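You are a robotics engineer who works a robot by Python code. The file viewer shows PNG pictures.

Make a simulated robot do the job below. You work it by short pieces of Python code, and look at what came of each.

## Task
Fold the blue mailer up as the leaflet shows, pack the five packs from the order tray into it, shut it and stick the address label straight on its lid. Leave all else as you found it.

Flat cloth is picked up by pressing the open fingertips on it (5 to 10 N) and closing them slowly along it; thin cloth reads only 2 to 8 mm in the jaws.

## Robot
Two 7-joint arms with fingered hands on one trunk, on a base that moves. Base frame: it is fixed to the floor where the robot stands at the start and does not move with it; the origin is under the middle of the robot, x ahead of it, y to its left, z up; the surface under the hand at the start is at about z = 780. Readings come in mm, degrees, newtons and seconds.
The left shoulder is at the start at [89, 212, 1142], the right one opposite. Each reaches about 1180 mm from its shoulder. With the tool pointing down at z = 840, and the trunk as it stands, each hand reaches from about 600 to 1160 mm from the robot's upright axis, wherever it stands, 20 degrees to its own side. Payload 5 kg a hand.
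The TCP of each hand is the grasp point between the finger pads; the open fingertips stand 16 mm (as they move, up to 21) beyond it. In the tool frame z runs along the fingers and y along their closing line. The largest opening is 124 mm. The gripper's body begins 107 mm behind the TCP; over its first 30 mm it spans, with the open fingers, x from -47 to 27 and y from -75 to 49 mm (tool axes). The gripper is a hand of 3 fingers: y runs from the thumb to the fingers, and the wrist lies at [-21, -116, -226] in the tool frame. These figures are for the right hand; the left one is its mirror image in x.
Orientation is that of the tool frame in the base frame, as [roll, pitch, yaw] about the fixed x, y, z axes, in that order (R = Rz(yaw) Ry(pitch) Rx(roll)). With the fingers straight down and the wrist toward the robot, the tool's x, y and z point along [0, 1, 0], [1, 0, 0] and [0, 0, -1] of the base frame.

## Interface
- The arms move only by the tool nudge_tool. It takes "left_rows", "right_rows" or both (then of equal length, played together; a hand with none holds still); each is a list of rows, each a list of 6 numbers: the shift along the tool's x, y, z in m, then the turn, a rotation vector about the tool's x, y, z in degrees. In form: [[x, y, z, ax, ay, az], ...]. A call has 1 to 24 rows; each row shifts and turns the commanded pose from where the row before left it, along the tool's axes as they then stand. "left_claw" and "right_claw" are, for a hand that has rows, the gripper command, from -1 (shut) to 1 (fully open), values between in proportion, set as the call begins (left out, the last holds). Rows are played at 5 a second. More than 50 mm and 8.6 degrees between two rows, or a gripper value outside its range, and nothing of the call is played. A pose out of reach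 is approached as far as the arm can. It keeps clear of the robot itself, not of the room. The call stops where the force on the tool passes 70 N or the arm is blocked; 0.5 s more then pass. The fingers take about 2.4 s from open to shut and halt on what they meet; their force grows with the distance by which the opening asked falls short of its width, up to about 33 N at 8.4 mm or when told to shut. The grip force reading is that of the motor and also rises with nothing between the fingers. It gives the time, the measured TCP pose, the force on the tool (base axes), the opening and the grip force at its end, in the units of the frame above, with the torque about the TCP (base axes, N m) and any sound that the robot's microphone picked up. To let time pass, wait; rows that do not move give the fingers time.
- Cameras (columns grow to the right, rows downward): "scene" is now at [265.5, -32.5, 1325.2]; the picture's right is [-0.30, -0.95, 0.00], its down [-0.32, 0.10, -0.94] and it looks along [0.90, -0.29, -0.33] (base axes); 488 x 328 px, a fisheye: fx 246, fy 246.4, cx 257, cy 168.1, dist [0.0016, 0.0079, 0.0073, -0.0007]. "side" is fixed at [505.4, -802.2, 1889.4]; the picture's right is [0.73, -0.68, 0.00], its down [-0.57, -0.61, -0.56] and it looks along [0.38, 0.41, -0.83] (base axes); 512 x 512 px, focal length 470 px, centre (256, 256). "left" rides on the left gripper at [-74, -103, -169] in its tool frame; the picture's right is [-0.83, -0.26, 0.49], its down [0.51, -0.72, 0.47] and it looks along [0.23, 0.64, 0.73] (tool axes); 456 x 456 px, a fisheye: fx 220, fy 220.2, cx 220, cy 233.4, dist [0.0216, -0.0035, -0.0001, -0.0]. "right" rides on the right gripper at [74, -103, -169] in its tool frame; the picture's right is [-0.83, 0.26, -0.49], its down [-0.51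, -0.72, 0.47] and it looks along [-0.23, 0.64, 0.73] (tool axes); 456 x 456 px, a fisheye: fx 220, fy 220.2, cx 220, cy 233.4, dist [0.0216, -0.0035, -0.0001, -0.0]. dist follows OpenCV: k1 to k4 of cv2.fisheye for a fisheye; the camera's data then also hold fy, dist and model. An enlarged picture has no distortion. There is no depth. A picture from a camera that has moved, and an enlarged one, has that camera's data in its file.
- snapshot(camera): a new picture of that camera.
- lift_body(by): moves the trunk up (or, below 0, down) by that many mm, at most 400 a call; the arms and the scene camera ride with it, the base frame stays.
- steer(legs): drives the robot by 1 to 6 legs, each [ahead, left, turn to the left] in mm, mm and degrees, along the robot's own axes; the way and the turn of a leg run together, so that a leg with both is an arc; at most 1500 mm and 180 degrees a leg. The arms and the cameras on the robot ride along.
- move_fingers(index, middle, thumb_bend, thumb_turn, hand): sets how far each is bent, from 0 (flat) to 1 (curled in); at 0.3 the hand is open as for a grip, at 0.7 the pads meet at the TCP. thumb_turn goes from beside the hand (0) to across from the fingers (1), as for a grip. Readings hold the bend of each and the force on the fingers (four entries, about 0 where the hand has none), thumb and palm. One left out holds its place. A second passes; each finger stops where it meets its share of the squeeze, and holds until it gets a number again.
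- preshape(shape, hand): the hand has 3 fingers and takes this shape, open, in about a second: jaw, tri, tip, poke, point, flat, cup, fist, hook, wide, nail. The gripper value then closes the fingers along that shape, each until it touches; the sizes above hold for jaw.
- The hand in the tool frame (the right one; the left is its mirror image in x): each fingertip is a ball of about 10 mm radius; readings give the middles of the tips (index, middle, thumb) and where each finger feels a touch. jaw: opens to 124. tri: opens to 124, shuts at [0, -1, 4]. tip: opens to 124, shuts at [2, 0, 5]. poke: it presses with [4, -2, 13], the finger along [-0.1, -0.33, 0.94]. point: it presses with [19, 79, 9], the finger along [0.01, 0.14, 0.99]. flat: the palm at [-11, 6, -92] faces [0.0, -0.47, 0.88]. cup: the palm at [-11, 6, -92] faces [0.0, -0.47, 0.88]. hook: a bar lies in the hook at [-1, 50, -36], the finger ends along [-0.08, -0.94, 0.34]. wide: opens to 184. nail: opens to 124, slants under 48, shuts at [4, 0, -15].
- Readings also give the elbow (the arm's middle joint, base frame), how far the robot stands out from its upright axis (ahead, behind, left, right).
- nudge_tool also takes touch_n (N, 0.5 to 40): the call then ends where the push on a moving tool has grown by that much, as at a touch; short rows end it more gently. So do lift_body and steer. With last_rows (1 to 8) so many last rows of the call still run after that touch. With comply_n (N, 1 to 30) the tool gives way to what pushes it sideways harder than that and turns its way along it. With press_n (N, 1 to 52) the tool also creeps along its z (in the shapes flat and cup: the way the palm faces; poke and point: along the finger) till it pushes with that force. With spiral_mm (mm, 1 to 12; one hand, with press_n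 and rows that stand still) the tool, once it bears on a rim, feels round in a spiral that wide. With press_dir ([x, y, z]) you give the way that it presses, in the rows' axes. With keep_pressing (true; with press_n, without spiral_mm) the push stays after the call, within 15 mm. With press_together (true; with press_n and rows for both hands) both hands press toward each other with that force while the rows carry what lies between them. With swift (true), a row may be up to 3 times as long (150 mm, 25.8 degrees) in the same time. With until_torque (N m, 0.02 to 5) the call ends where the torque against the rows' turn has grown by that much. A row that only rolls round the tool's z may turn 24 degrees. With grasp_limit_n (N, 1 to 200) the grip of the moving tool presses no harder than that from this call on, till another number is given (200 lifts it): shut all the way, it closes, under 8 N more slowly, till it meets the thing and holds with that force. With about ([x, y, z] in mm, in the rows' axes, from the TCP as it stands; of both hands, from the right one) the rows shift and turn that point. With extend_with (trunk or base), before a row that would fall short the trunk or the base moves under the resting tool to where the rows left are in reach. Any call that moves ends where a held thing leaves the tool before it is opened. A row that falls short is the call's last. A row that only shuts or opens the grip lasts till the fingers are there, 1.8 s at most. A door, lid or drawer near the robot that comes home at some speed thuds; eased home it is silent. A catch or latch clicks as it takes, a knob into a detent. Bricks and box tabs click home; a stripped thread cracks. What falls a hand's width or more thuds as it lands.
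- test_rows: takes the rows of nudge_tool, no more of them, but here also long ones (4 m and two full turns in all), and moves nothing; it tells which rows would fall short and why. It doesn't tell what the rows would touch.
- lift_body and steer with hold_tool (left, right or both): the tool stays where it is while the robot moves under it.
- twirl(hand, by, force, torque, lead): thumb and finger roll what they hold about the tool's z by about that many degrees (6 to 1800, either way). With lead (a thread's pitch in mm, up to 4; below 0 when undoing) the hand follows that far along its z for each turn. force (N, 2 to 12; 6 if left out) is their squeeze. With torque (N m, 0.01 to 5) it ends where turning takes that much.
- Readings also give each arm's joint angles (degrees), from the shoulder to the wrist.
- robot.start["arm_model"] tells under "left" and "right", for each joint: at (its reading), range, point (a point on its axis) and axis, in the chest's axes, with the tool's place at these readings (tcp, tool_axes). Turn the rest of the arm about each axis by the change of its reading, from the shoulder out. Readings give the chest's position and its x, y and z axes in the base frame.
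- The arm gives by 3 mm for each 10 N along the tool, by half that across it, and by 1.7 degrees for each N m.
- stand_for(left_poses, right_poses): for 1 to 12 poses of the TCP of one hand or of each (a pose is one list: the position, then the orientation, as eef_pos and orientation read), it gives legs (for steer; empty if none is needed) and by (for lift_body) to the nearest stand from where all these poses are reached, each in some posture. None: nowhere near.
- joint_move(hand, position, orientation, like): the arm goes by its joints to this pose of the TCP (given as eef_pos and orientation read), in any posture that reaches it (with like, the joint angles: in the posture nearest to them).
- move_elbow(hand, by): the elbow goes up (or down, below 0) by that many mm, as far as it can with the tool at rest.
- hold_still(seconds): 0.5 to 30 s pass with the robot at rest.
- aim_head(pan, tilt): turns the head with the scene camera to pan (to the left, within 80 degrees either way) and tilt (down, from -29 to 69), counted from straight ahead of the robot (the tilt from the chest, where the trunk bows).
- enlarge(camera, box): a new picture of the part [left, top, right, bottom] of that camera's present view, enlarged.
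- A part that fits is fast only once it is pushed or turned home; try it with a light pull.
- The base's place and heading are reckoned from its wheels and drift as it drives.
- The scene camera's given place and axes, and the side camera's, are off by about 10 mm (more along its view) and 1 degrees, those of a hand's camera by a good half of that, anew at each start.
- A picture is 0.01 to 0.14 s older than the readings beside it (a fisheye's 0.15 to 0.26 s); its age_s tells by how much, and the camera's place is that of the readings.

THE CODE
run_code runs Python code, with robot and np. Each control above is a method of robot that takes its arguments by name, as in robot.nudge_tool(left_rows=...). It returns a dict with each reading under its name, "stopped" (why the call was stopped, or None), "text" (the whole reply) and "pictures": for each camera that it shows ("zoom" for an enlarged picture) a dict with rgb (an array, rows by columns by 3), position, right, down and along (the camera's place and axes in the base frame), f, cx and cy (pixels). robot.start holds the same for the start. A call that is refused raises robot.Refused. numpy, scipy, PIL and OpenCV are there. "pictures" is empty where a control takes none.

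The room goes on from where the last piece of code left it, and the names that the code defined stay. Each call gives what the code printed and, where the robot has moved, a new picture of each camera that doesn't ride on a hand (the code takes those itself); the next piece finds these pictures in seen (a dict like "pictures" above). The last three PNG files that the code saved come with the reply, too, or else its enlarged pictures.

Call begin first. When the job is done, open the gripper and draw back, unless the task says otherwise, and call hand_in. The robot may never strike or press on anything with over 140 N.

Request:
begin()

```text
The code runs in /workdir/runs/start0.
clock: 0.0
left_eef_pos: [805.2, 213.0, 979.8]
left_orientation: [-180.0, 0.0, 90.0]
left_contact_force: [-0.5, -0.6, -0.4]
left_torque: [0.05, -0.01, -0.03]
left_width: 123.5
left_grip_force: 0.1
left_shape: jaw
left_bend: [0.3, 0.3, 0.3, 0.97]
left_finger forces: [0.1, 0.0, 0.0, 0.1, 0.0, 0.0]
left_fingertips: [[-8.9, 71.6, 4.1], [16.0, 70.9, 5.1], [0.7, -71.8, 1.0]]
left_joint angles: [90.7, 38.6, -36.1, 107.3, 43.3, -99.0, 39.3]
left_elbow: [432.5, 495.6, 956.5]
right_eef_pos: [624.9, -349.7, 981.1]
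right_orientation: [-180.0, 0.0, 90.0]
right_contact_force: [0.5, 0.3, -0.5]
right_torque: [-0.01, 0.0, -0.01]
right_width: 123.6
right_grip_force: 0.1
right_shape: jaw
right_bend: [0.3, 0.3, 0.3, 0.97]
right_finger forces: [0.0, 0.0, 0.0, 0.0, 0.1, 0.0]
right_fingertips: [[9.3, 70.5, 4.1], [-15.9, 71.8, 5.3], [-0.5, -72.2, 2.2]]
right_joint angles: [71.0, 68.8, -19.7, 130.0, -118.2, 89.9, -136.1]
right_elbow: [228.0, -652.9, 1018.0]
trunk travel left (down, up): [-333.0, 230.0]
robot x, y, heading: [5.1, -2.4, 0.1]
stands out: [900.0, 288.0, 590.0, 748.0]
chest position: [71.8, -0.4, 1152.5]
chest axes: [[0.8351, 0.0, -0.5502], [0.0, 1.0, 0.0], [0.5502, 0.0, 0.8351]]
head pan, tilt: [-17.6, 19.3]
at 0 s; pictures: scene, side
```

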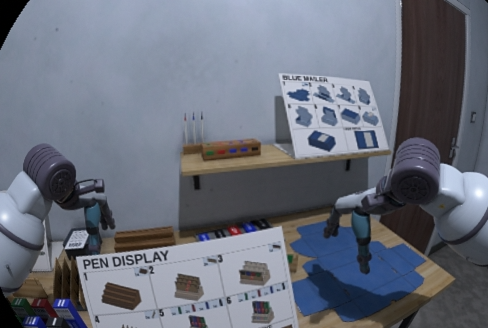

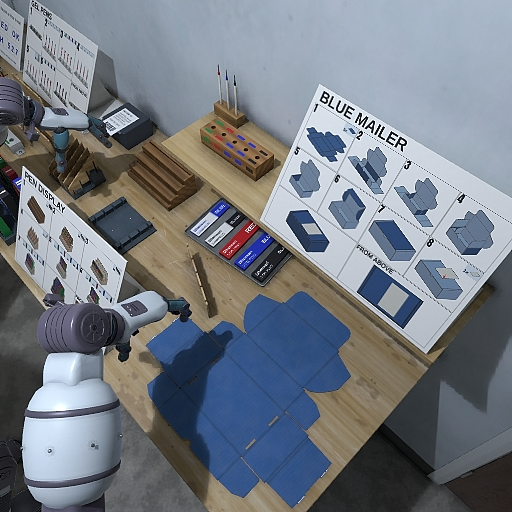

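```python
import time
from PIL import Image
print(robot.start.keys())
print(robot.start.get("arm_model"))
def save(pic,name):
    Image.fromarray(pic['rgb'].astype(np.uint8)).save(name)
r=robot.enlarge(camera="side", box=[260,80,400,220]); save(r['pictures']['zoom'],'a.png'); print(r['text'])
r=robot.enlarge(camera="side", box=[370,130,512,272]); save(r['pictures']['zoom'],'b.png')
r=robot.enlarge(camera="side", box=[270,190,490,350]); save(r['pictures']['zoom'],'c.png')
```

```text
dict_keys(['stopped', 'text', 'clock', 'left_eef_pos', 'left_orientation', 'left_contact_force', 'left_torque', 'left_width', 'left_grip_force', 'left_shape', 'left_bend', 'left_finger forces', 'left_fingertips', 'left_joint angles', 'left_elbow', 'right_eef_pos', 'right_orientation', 'right_contact_force', 'right_torque', 'right_width', 'right_grip_force', 'right_shape', 'right_bend', 'right_finger forces', 'right_fingertips', 'right_joint angles', 'right_elbow', 'trunk travel left (down, up)', 'robot x, y, heading', 'stands out', 'chest position', 'chest axes', 'head pan, tilt', 'pictures', 'arm_model'])
{'left': {'at': [90.69, 38.57, -36.14, 107.27, 43.25, -98.98, 39.29], 'range': [[-66.0, 170.0], [-23.0, 147.0], [-147.0, 147.0], [2.0, 144.0], [-164.0, 164.0], [-115.0, 115.0], [-172.0, 172.0]], 'point': [[20.0, 127.9, 0.0], [20.0, 211.7, 0.0], [132.2, 301.2, 1.3], [406.9, 493.4, 33.7], [453.0, 421.5, 151.8], [485.9, 233.7, 383.8], [537.7, 233.7, 365.3]], 'axis': [[0.0, -1.0, 0.0], [-0.012, 0.0, 0.9999], [-0.7818, -0.6234, -0.0094], [0.5105, -0.6314, -0.5837], [-0.1097, 0.6254, -0.7725], [-0.2126, -0.774, -0.5964], [-0.9419, -0.0001, 0.3358]], 'slides': [False, False, False, False, False, False, False], 'tcp': [706.7, 212.4, 259.2], 'tool_axes': [[-0.0001, 1.0, 0.0], [0.835, 0.0001, 0.5502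], [0.5502, 0.0001, -0.835]]}, 'right': {'at': [71.0, 68.83, -19.73, 130.01, -118.2, 89.93, -136.15], 'range': [[-66.0, 170.0], [-23.0, 147.0], [-147.0, 147.0], [2.0, 144.0], [-164.0, 164.0], [-115.0, 115.0], [-172.0, 172.0]], 'point': [[20.0, -128.0, 0.0], [20.0, -211.7, 0.0], [69.0, -345.6, -16.9], [205.0, -653.5, -28.0], [262.8, -578.4, 82.9], [335.8, -370.3, 286.7], [387.6, -370.3, 268.3]], 'axis': [[0.0, -1.0, 0.0], [-0.3255, 0.0, -0.9455], [0.3415, -0.9325, -0.1176], [-0.72, -0.3399, 0.605], [0.2432, 0.6929, 0.6788], [-0.2325, 0.721, -0.6527], [0.942, -0.0001, -0.3356]], 'slides': [False, False, False, False, False, False, False], 'tcp': [556.6, -349.0, 162.2], 'tool_axes': [[0.0001, 1.0, -0.0002], [0.835, 0.0, 0.5503], [0.5503, -0.0002, -0.835]]}}
3.66 times; it has an f, cx and cy of its own
at 0 s; pictures: a.png, b.png, c.png
```

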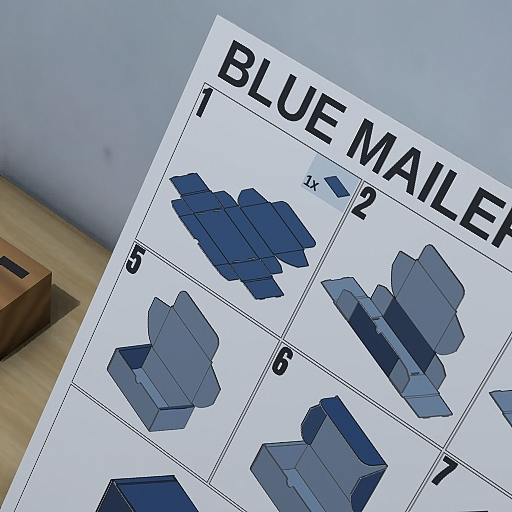

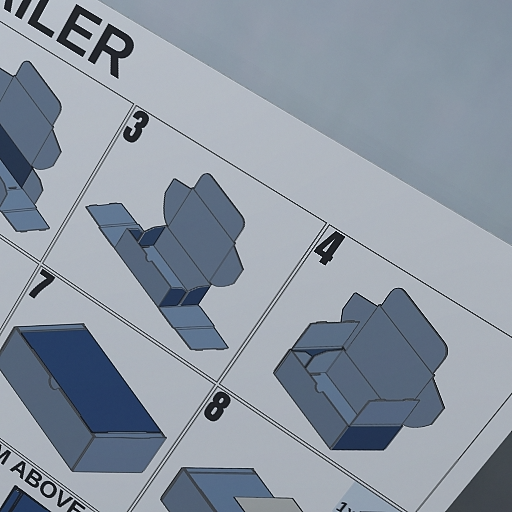

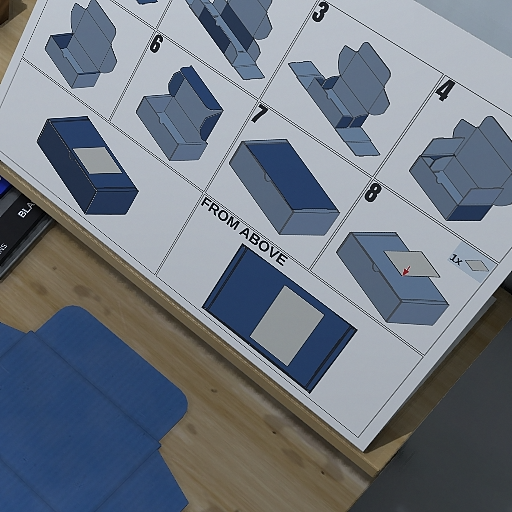

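```python
def zoom(cam,box,name):
    r=robot.enlarge(camera=cam, box=list(box)); p=r['pictures']['zoom']; save(p,name); return p
za=zoom("side",[130,280,362,512],'a.png')
zb=zoom("side",[170,180,310,320],'b.png')
zc=zoom("side",[40,80,220,260],'c.png')
print({k:v for k,v in za.items() if k!='rgb'})
print({k:v for k,v in robot.start['pictures']['scene'].items() if k!='rgb'})
print({k:v for k,v in robot.start['pictures']['side'].items() if k!='rgb'})
```

```text
{'position': array([ 505.4, -802.2, 1889.4]), 'right': array([ 0.7333, -0.6799,  0.    ]), 'down': array([-0.5656, -0.61  , -0.555 ]), 'along': array([ 0.3773,  0.4069, -0.8319]), 'f': 1036.1, 'cx': 278.1, 'cy': -53.0, 'age_s': 0.024}
{'position': array([ 265.5,  -32.5, 1325.2]), 'right': array([-0.3023, -0.9532,  0.    ]), 'down': array([-0.3155,  0.1   , -0.9436]), 'along': array([ 0.8995, -0.2852, -0.3309]), 'f': 246.0, 'cx': 257.0, 'cy': 168.1, 'fy': 246.4, 'dist': array([ 0.0016,  0.0079,  0.0073, -0.0007]), 'model': 'fisheye', 'age_s': 0.172}
{'position': array([ 505.4, -802.2, 1889.4]), 'right': array([ 0.7333, -0.6799,  0.    ]), 'down': array([-0.5656, -0.61  , -0.555 ]), 'along': array([ 0.3773,  0.4069, -0.8319]), 'f': 469.5, 'cx': 256.0, 'cy': 256.0, 'age_s': 0.024}
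at 0 s; pictures: a.png, b.png, c.png
```

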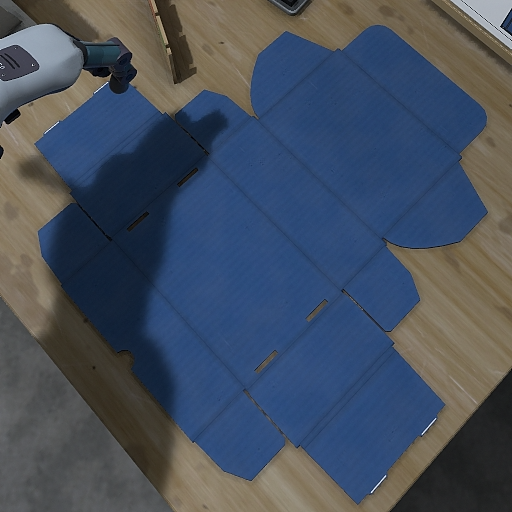

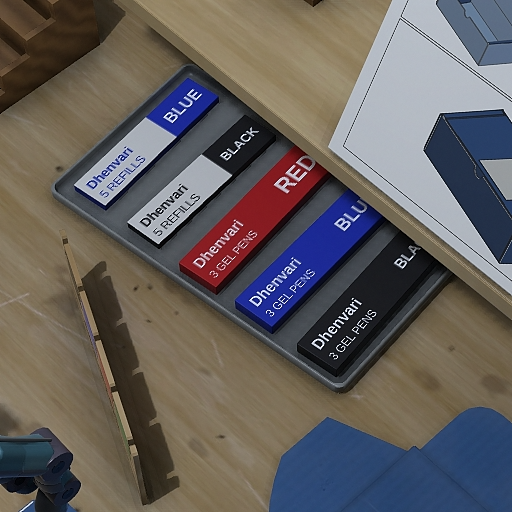

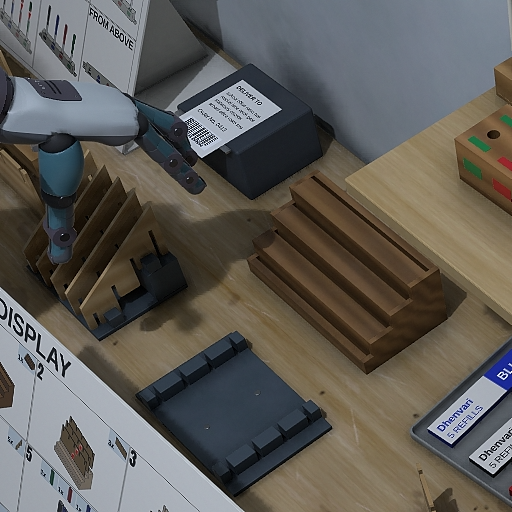

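```python
import cv2
from scipy.spatial.transform import Rotation as Rot
np.set_printoptions(precision=1, suppress=True, linewidth=160)
def proj(p, P):
    P=np.atleast_2d(np.array(P,float)); d=P-p['position']
    x=d@p['right']; y=d@p['down']; z=d@p['along']
    if p.get('model')=='fisheye':
        r=np.hypot(x,y); th=np.arctan2(r,z); k=p['dist']
        td=th*(1+k[0]*th**2+k[1]*th**4+k[2]*th**6+k[3]*th**8)
        s=td/np.maximum(r,1e-9)
        return np.stack([p['f']*x*s+p['cx'], p.get('fy',p['f'])*y*s+p['cy']],-1)
    z=np.where(z>1e-6,z,1e-6)
    return np.stack([p['f']*x/z+p['cx'], p.get('fy',p['f'])*y/z+p['cy']],-1)
def ray(p,u,v):
    a=(u-p['cx'])/p['f']; b=(v-p['cy'])/p.get('fy',p['f'])
    if p.get('model')=='fisheye':
        td=np.hypot(a,b); th=td; k=p['dist']
        for _ in range(20): th=td/(1+k[0]*th**2+k[1]*th**4+k[2]*th**6+k[3]*th**8)
        s=np.sin(th)/max(td,1e-9); d=a*s*p['right']+b*s*p['down']+np.cos(th)*p['along']
    else: d=a*p['right']+b*p['down']+p['along']
    return d/np.linalg.norm(d)
def onz(p,u,v,z):
    d=ray(p,u,v); return p['position']+d*(z-p['position'][2])/d[2]
def tri(obs):
    A=np.zeros((3,3)); b=np.zeros(3)
    for p,u,v in obs:
        d=ray(p,u,v); M=np.eye(3)-np.outer(d,d); A+=M; b+=M@p['position']
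    X=np.linalg.solve(A,b)
    return X,[np.linalg.norm(np.cross(X-p['position'],ray(p,u,v))) for p,u,v in obs]
def topdown(p,xr,yr,z,s=1.0,name=None,grid=50):
    # image: up=+x, left=+y
    xs=np.arange(xr[1],xr[0],-1/s); ys=np.arange(yr[1],yr[0],-1/s)
    X,Y=np.meshgrid(xs,ys,indexing='ij')
    uv=proj(p,np.stack([X.ravel(),Y.ravel(),np.full(X.size,z)],-1)).reshape(X.shape+(2,)).astype(np.float32)
    im=cv2.remap(p['rgb'].astype(np.uint8),uv[...,0],uv[...,1],cv2.INTER_CUBIC)
    if grid:
        for x in np.arange(np.ceil(xr[0]/grid)*grid,xr[1],grid):
            r=int(round((xr[1]-x)*s)); cv2.line(im,(0,r),(8,r),(255,255,0),1); cv2.putText(im,str(int(x)),(10,r+4),0,0.35,(255,255,0),1)
            for y in np.arange(np.ceil(yr[0]/grid)*grid,yr[1],grid):
                c=int(round((yr[1]-y)*s)); cv2.circle(im,(c,r),1,(255,255,0),-1)
        for y in np.arange(np.ceil(yr[0]/grid)*grid,yr[1],grid):
            c=int(round((yr[1]-y)*s)); cv2.line(im,(c,0),(c,8),(255,255,0),1); cv2.putText(im,str(int(y)),(c-14,20),0,0.35,(255,255,0),1)
    if name: Image.fromarray(im).save(name)
    return im
def snap(cam,name=None,scale=1):
    r=robot.snapshot(camera=cam); p=r['pictures'][cam]
    if name:
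        im=Image.fromarray(p['rgb'].astype(np.uint8))
        if scale!=1: im=im.resize((int(im.width*scale),int(im.height*scale)),Image.BICUBIC)
        im.save(name)
    return p
side0=snap('side')
topdown(side0,(400,1200),(-900,500),780,0.8,'a.png',100)
pr=snap('right','b.png',2); pl=snap('left','c.png',2)
```

```text
at 0 s; pictures: a.png, b.png, c.png
```

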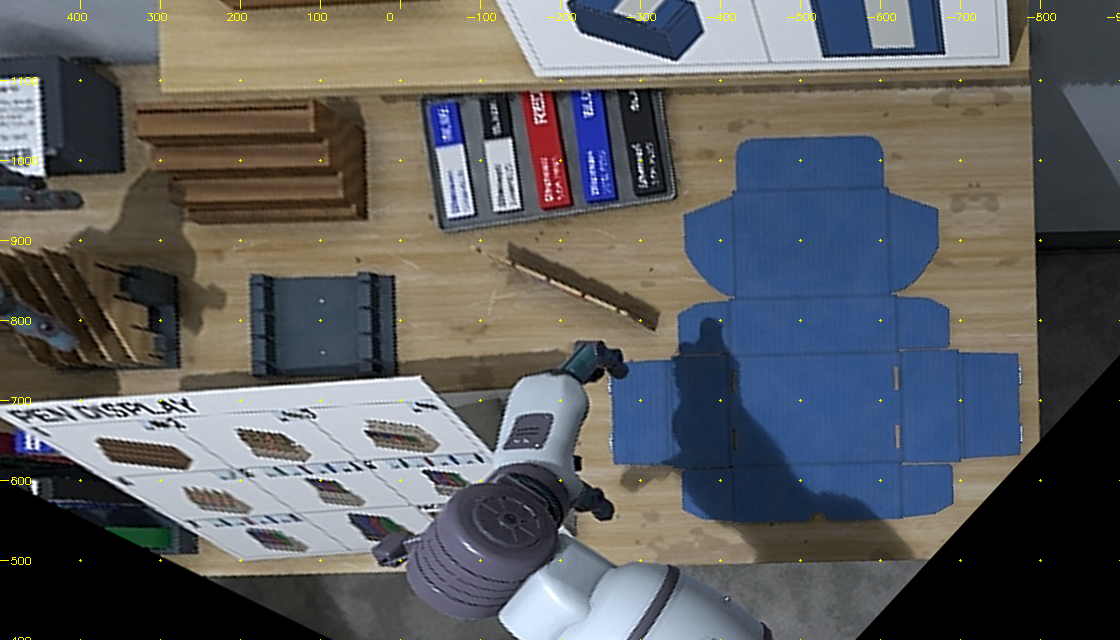

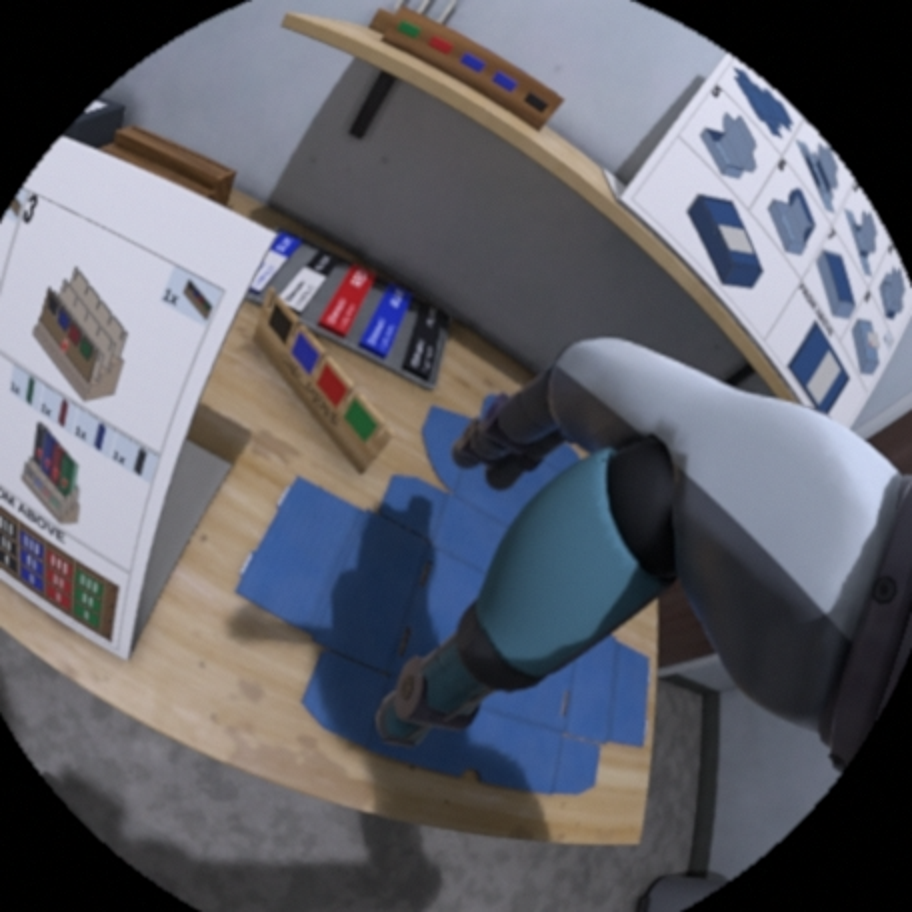

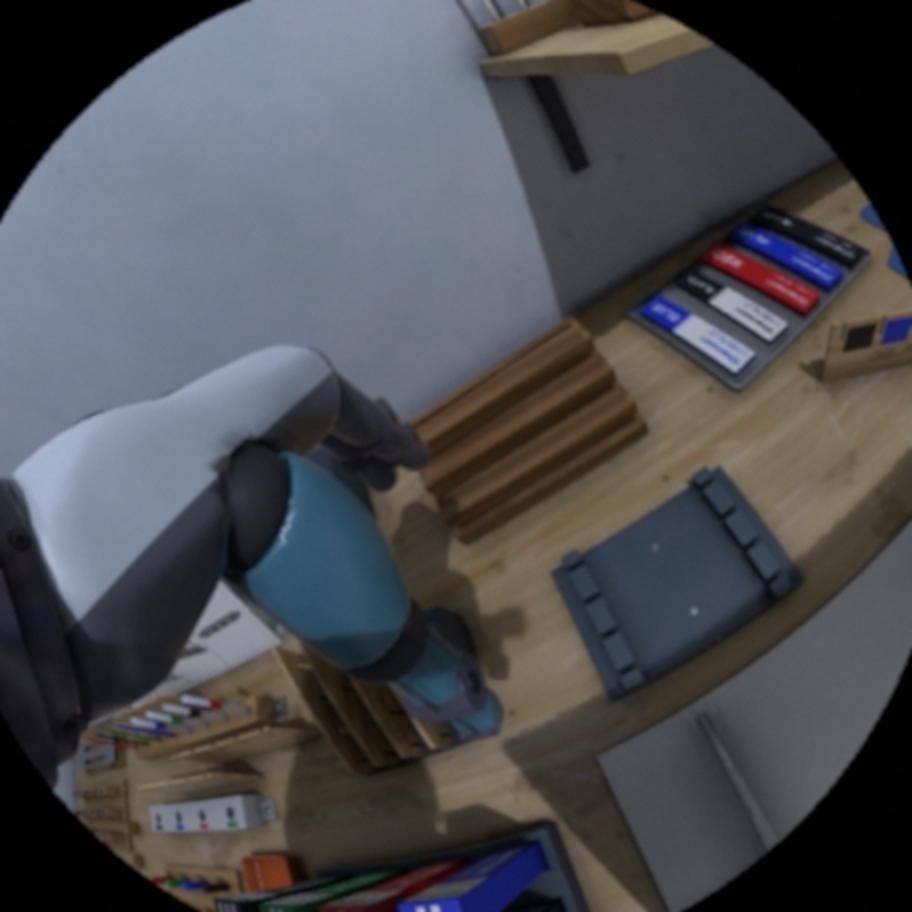

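```python
# mosaic at 6x of side camera
def mosaic(cam,box,tile=85):
    ps=[]
    for x in range(box[0],box[2],tile-3):
        for y in range(box[1],box[3],tile-3):
            x0=min(x,512-tile); y0=min(y,512-tile)
            r=robot.enlarge(camera=cam, box=[x0,y0,x0+tile,y0+tile]); ps.append(r['pictures']['zoom'])
    return ps
def sample(ps,Pts,shape):
    out=np.zeros(shape+(3,),np.uint8)
    for p in ps:
        uv=proj(p,Pts).reshape(shape+(2,)).astype(np.float32)
        h,w=p['rgb'].shape[:2]
        m=(uv[...,0]>=1)&(uv[...,0]<=w-2)&(uv[...,1]>=1)&(uv[...,1]<=h-2)
        im=cv2.remap(p['rgb'].astype(np.uint8),uv[...,0],uv[...,1],cv2.INTER_CUBIC)
        out[m]=im[m]
    return out
t=time.time()
ps=mosaic('side',[258,80,512,355]); print(len(ps),time.time()-t, ps[0]['rgb'].shape)
# leaflet corners in side image: TL (320,84), TR ~(540,210)?, BR (426,354), BL(261,222)
src=np.float32([[320,84],[500,186],[426,354],[261,222]])
# use points along rays at arbitrary depth via homography
H=cv2.getPerspectiveTransform(np.float32([[0,0],[1500,0],[1800,1300],[0,1300]]),src)
U,V=np.meshgrid(np.arange(1800),np.arange(1300))
q=cv2.perspectiveTransform(np.stack([U,V],-1).reshape(-1,1,2).astype(np.float32),H).reshape(-1,2)
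Pts=side0['position']+1000*(side0['along']+np.outer((q[:,0]-256)/side0['f'],side0['right'])+np.outer((q[:,1]-256)/side0['f'],side0['down']))
leaf=sample(ps,Pts,U.shape)
Image.fromarray(leaf[100:950,:950]).save('a.png');Image.fromarray(leaf[100:950,850:]).save('b.png');Image.fromarray(leaf[850:]).save('c.png')
```

```text
16 6.790662527084351 (512, 512, 3)
at 0 s; pictures: a.png, b.png, c.png
```

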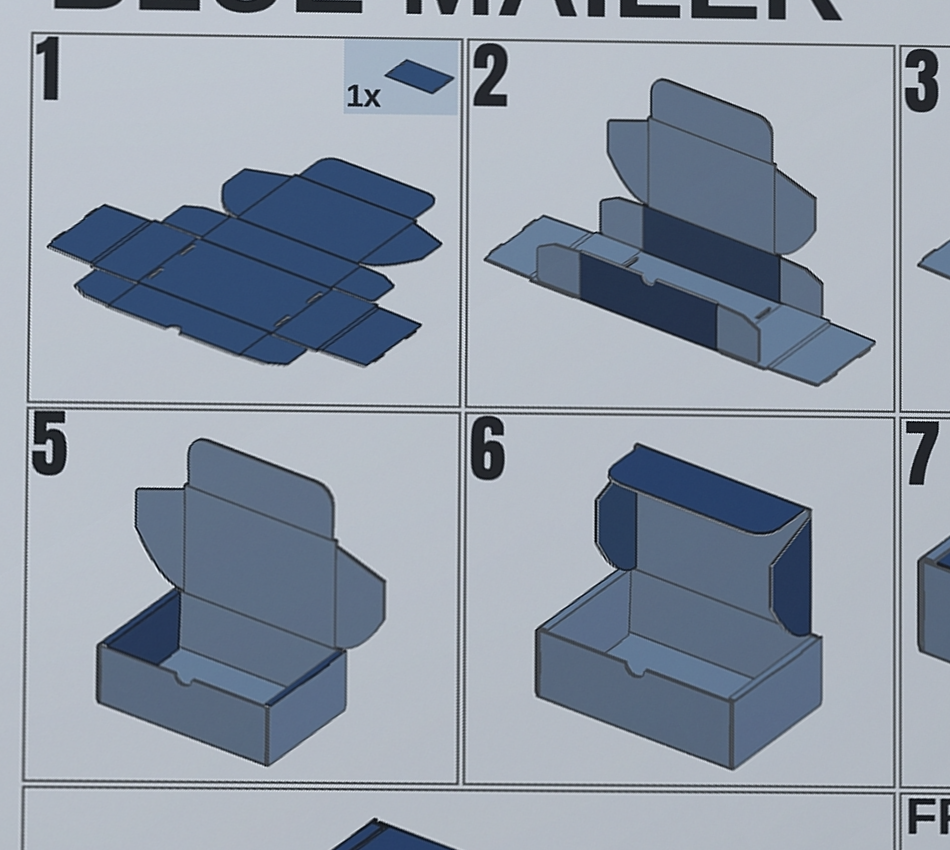

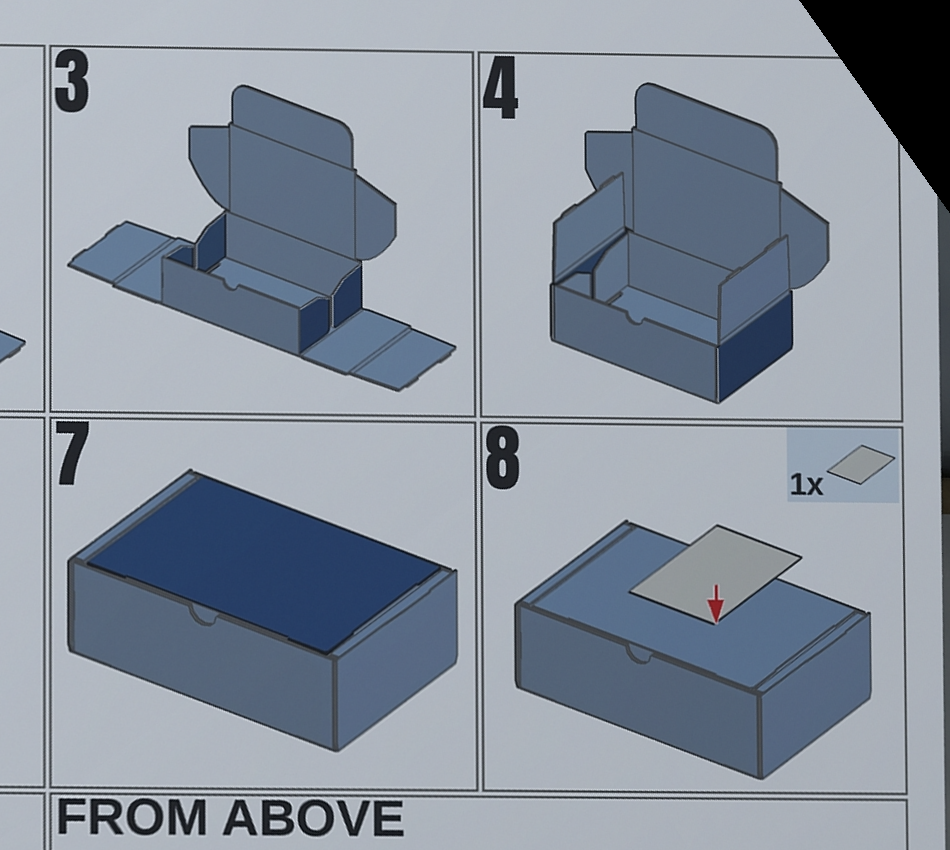

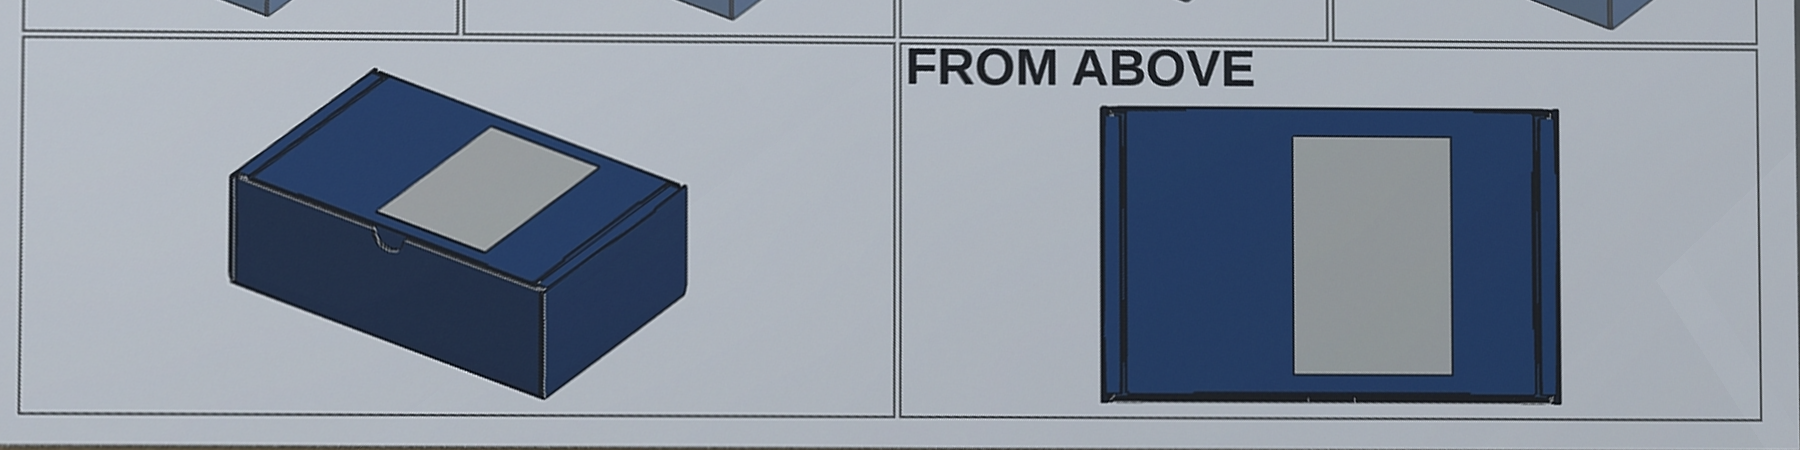

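```python
def topdown_m(ps,xr,yr,z,s=1.0,name=None,grid=50):
    xs=np.arange(xr[1],xr[0],-1/s); ys=np.arange(yr[1],yr[0],-1/s)
    X,Y=np.meshgrid(xs,ys,indexing='ij')
    im=sample(ps,np.stack([X.ravel(),Y.ravel(),np.full(X.size,z)],-1),X.shape)
    if grid:
        for x in np.arange(np.ceil(xr[0]/grid)*grid,xr[1],grid):
            r=int(round((xr[1]-x)*s)); cv2.line(im,(0,r),(8,r),(255,255,0),1); cv2.putText(im,str(int(x)),(10,r+4),0,0.4,(255,255,0),1)
            for y in np.arange(np.ceil(yr[0]/grid)*grid,yr[1],grid):
                c=int(round((yr[1]-y)*s)); cv2.circle(im,(c,r),1,(255,255,0),-1)
        for y in np.arange(np.ceil(yr[0]/grid)*grid,yr[1],grid):
            c=int(round((yr[1]-y)*s)); cv2.line(im,(c,0),(c,8),(255,255,0),1); cv2.putText(im,str(int(y)),(c-14,20),0,0.4,(255,255,0),1)
    if name: Image.fromarray(im).save(name)
    return im
psb=mosaic('side',[135,280,370,512])
im=topdown_m(psb,(480,1080),(-820,-220),780,2,'a.png')
zoom('side',[90,90,165,165],'b.png')
```

```text
at 0 s; pictures: a.png, b.png
```

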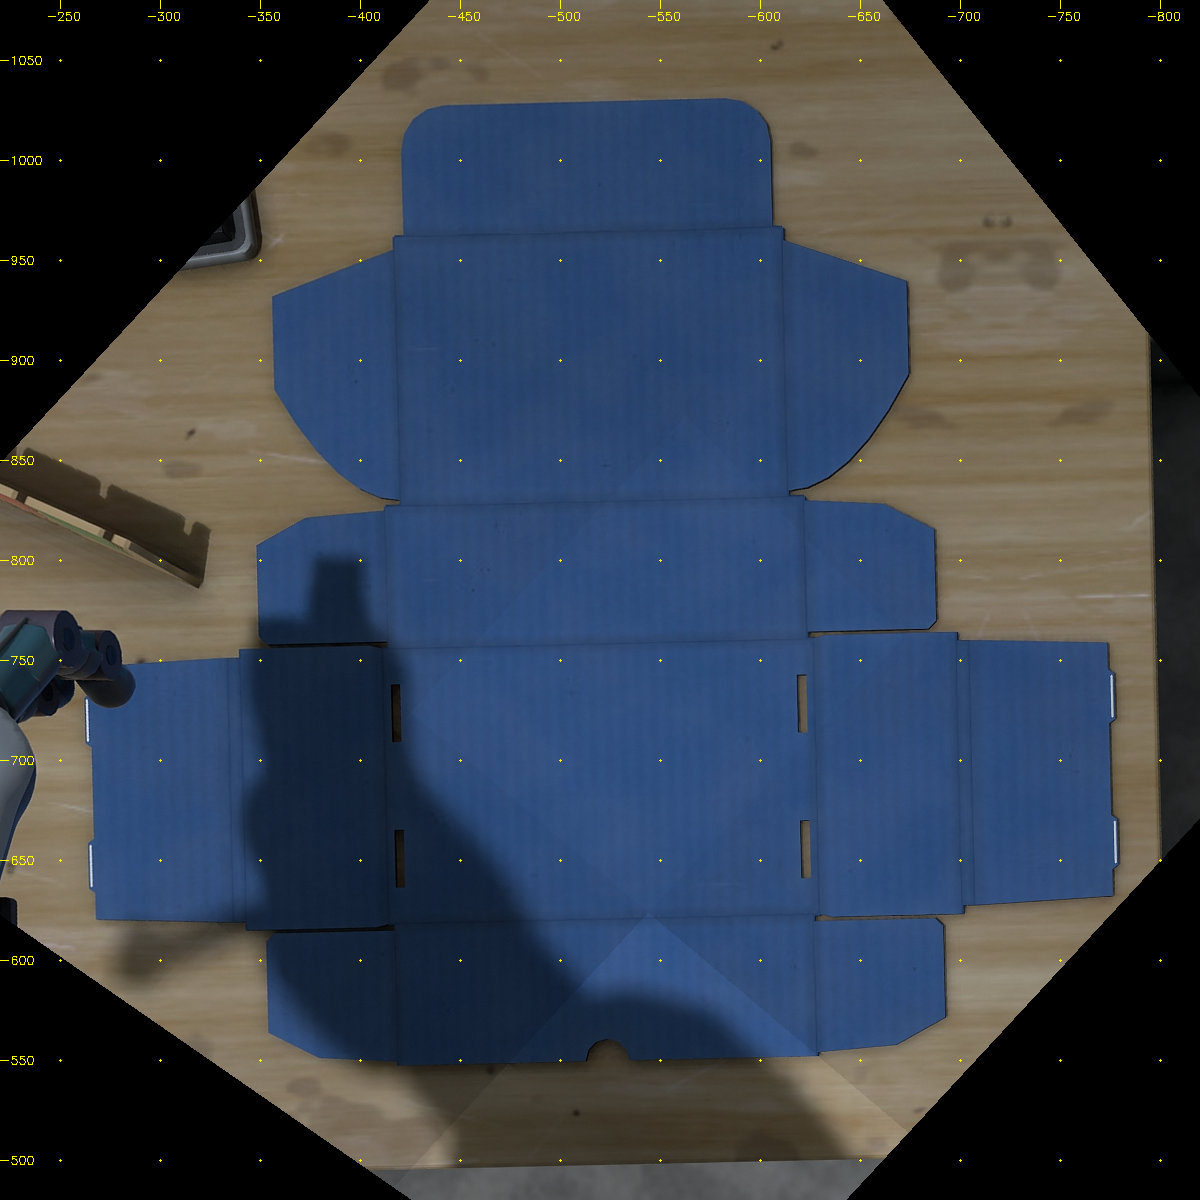

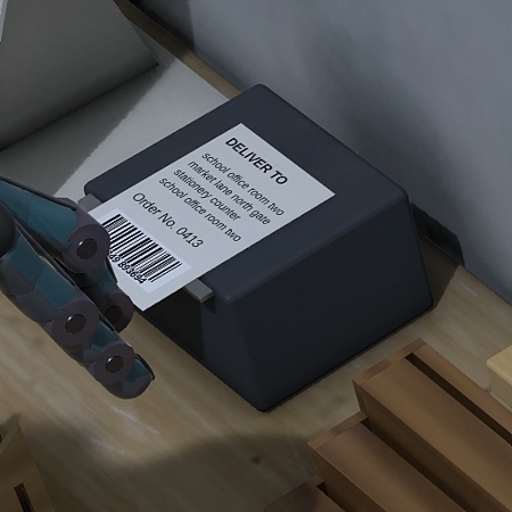

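```python
def up2(p,name,s=2):
    im=Image.fromarray(p['rgb'].astype(np.uint8)); im.resize((int(im.width*s),int(im.height*s)),Image.BICUBIC).save(name)
r=robot.aim_head(pan=-75,tilt=45); sc1=snap('scene','a.png',2)
r=robot.aim_head(pan=60,tilt=40); sc2=snap('scene','b.png',2)
r=robot.aim_head(pan=-15,tilt=40); sc3=snap('scene','c.png',2.5)
print(r['text'])
```

```text
clock: 6.1
left_eef_pos: [805.2, 213.0, 979.9]
left_orientation: [-180.0, 0.0, 90.0]
left_contact_force: [0.7, 0.1, 0.2]
left_torque: [0.01, 0.01, 0.01]
left_width: 123.5
left_grip_force: 0.2
left_shape: jaw
left_bend: [0.3, 0.3, 0.3, 0.97]
left_finger forces: [0.0, 0.0, 0.1, 0.0, 0.0, 0.0]
left_fingertips: [[-8.9, 71.6, 4.1], [16.0, 70.9, 5.1], [0.7, -71.8, 1.0]]
left_joint angles: [90.7, 38.6, -36.1, 107.3, 43.3, -99.0, 39.3]
left_elbow: [432.5, 495.6, 956.5]
right_eef_pos: [624.9, -349.7, 981.1]
right_orientation: [-180.0, 0.0, 90.0]
right_contact_force: [-0.6, 0.8, -0.6]
right_torque: [-0.01, 0.02, 0.01]
right_width: 123.8
right_grip_force: 0.1
right_shape: jaw
right_bend: [0.3, 0.3, 0.3, 0.97]
right_finger forces: [0.0, 0.1, 0.0, 0.1, 0.0, 0.0]
right_fingertips: [[9.3, 70.5, 4.1], [-15.9, 71.8, 5.3], [-0.5, -72.2, 2.2]]
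right_joint angles: [71.0, 68.8, -19.7, 130.0, -118.2, 89.9, -136.1]
right_elbow: [228.0, -652.9, 1018.0]
trunk travel left (down, up): [-333.0, 230.0]
robot x, y, heading: [5.1, -2.4, 0.1]
stands out: [900.0, 288.0, 590.0, 748.0]
chest position: [71.8, -0.4, 1152.5]
chest axes: [[0.8351, 0.0, -0.5502], [0.0, 1.0, 0.0], [0.5502, 0.0, 0.8351]]
head pan, tilt: [-15.1, 40.0]
at 6 s; pictures: scene, side, a.png, b.png, c.png
```

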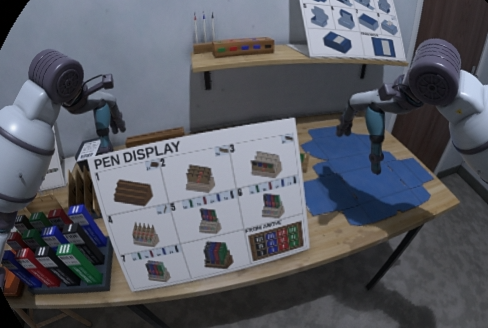

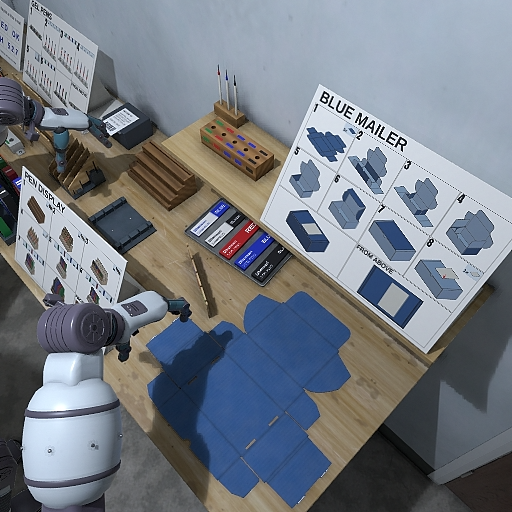

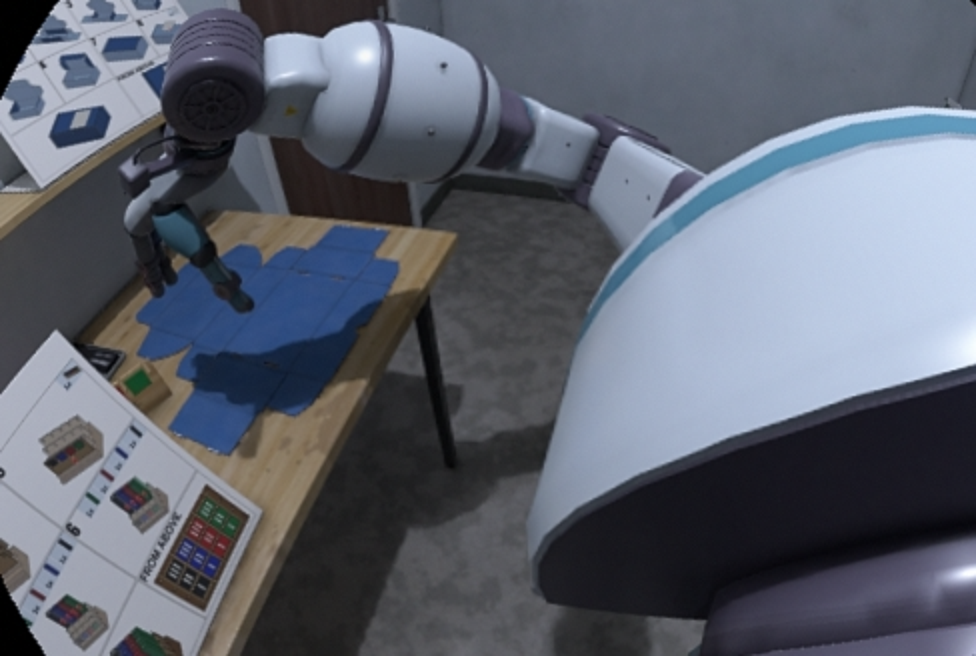

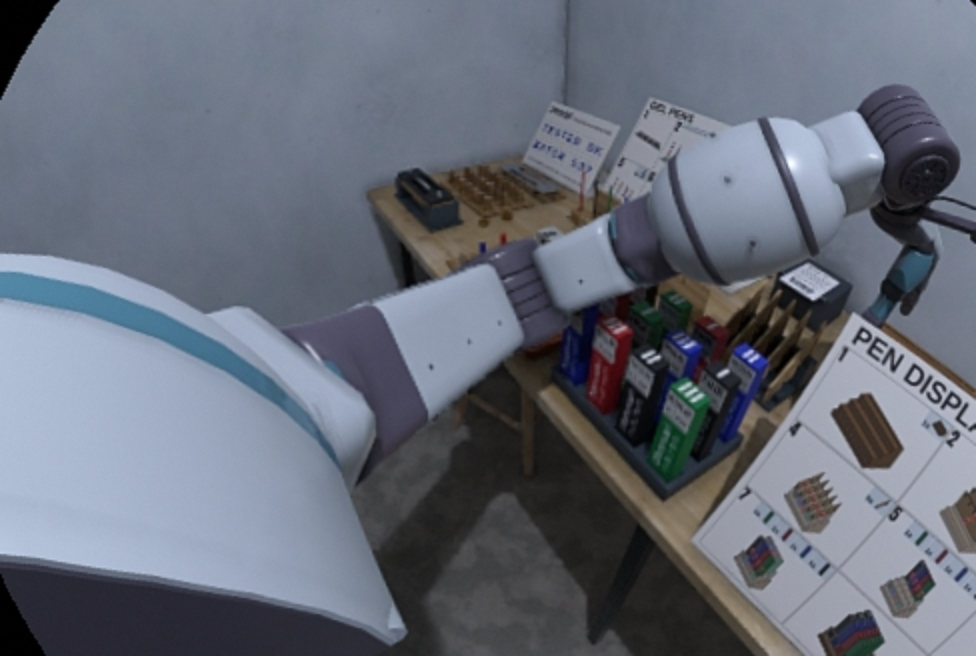

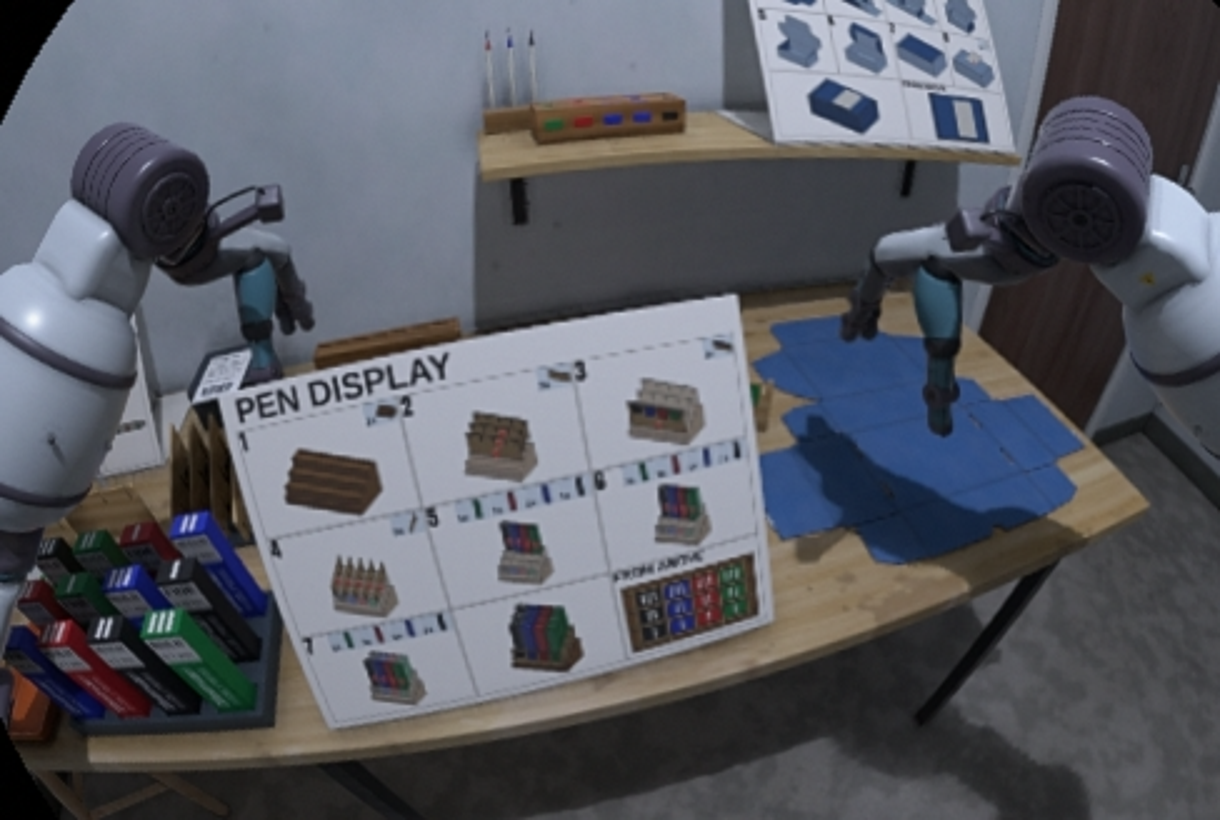

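```python
def T2(a,b): 
    X,e=tri([(sc3,a[0]/2.5,a[1]/2.5),(side0,b[0],b[1])]); return X,np.array(e)
print('board TL',T2((219,390),(23,165)))
print('board TR',T2((738,295),(129,261)))
print('shelf FL',T2((481,170),(151,150)))
print('shelf FR',T2((1019,157),(432,365)))
print('leaflet BL',T2((776,142),(261,222)))
print('leaflet BR',T2((1015,152),(426,354)))
for n,a in [('BR',(773,624)),('BL',(329,726)),('corner',(1148,508)),('edge',(700,688)),('edge',(1000,565)),('redge',(1000,365))]:
    print(n,onz(sc3,a[0]/2.5,a[1]/2.5,780))
topdown(sc3,(400,1200),(-900,500),780,0.8,'a.png',100)
topdown(sc1,(-600,1400),(-2000,0),0,0.5,'b.png',200)
topdown(pr,(400,1200),(-900,100),780,1,'c.png',100);
```

```text
board TL (array([ 648.9,  204.3, 1048.1]), array([3., 3.]))
board TR (array([ 676.4, -218.2, 1046.1]), array([4.3, 4.3]))
shelf FL (array([ 884.5,  -26.7, 1108.4]), array([4., 4.]))
shelf FR (array([ 924.1, -796.7, 1107.2]), array([5.6, 5.6]))
leaflet BL (array([ 922.2, -368.4, 1110.6]), array([2.8, 2.8]))
leaflet BR (array([ 924.3, -780. , 1116.8]), array([9.2, 9.2]))
BR [ 515.7 -224.5  780. ]
BL [499.9 202.7 780. ]
corner [ 479.  -804.6  780. ]
edge [ 472.1 -136.1  780. ]
edge [ 493.5 -503.6  780. ]
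redge [ 823.7 -790.4  780. ]
at 6 s; pictures: a.png, b.png, c.png
```

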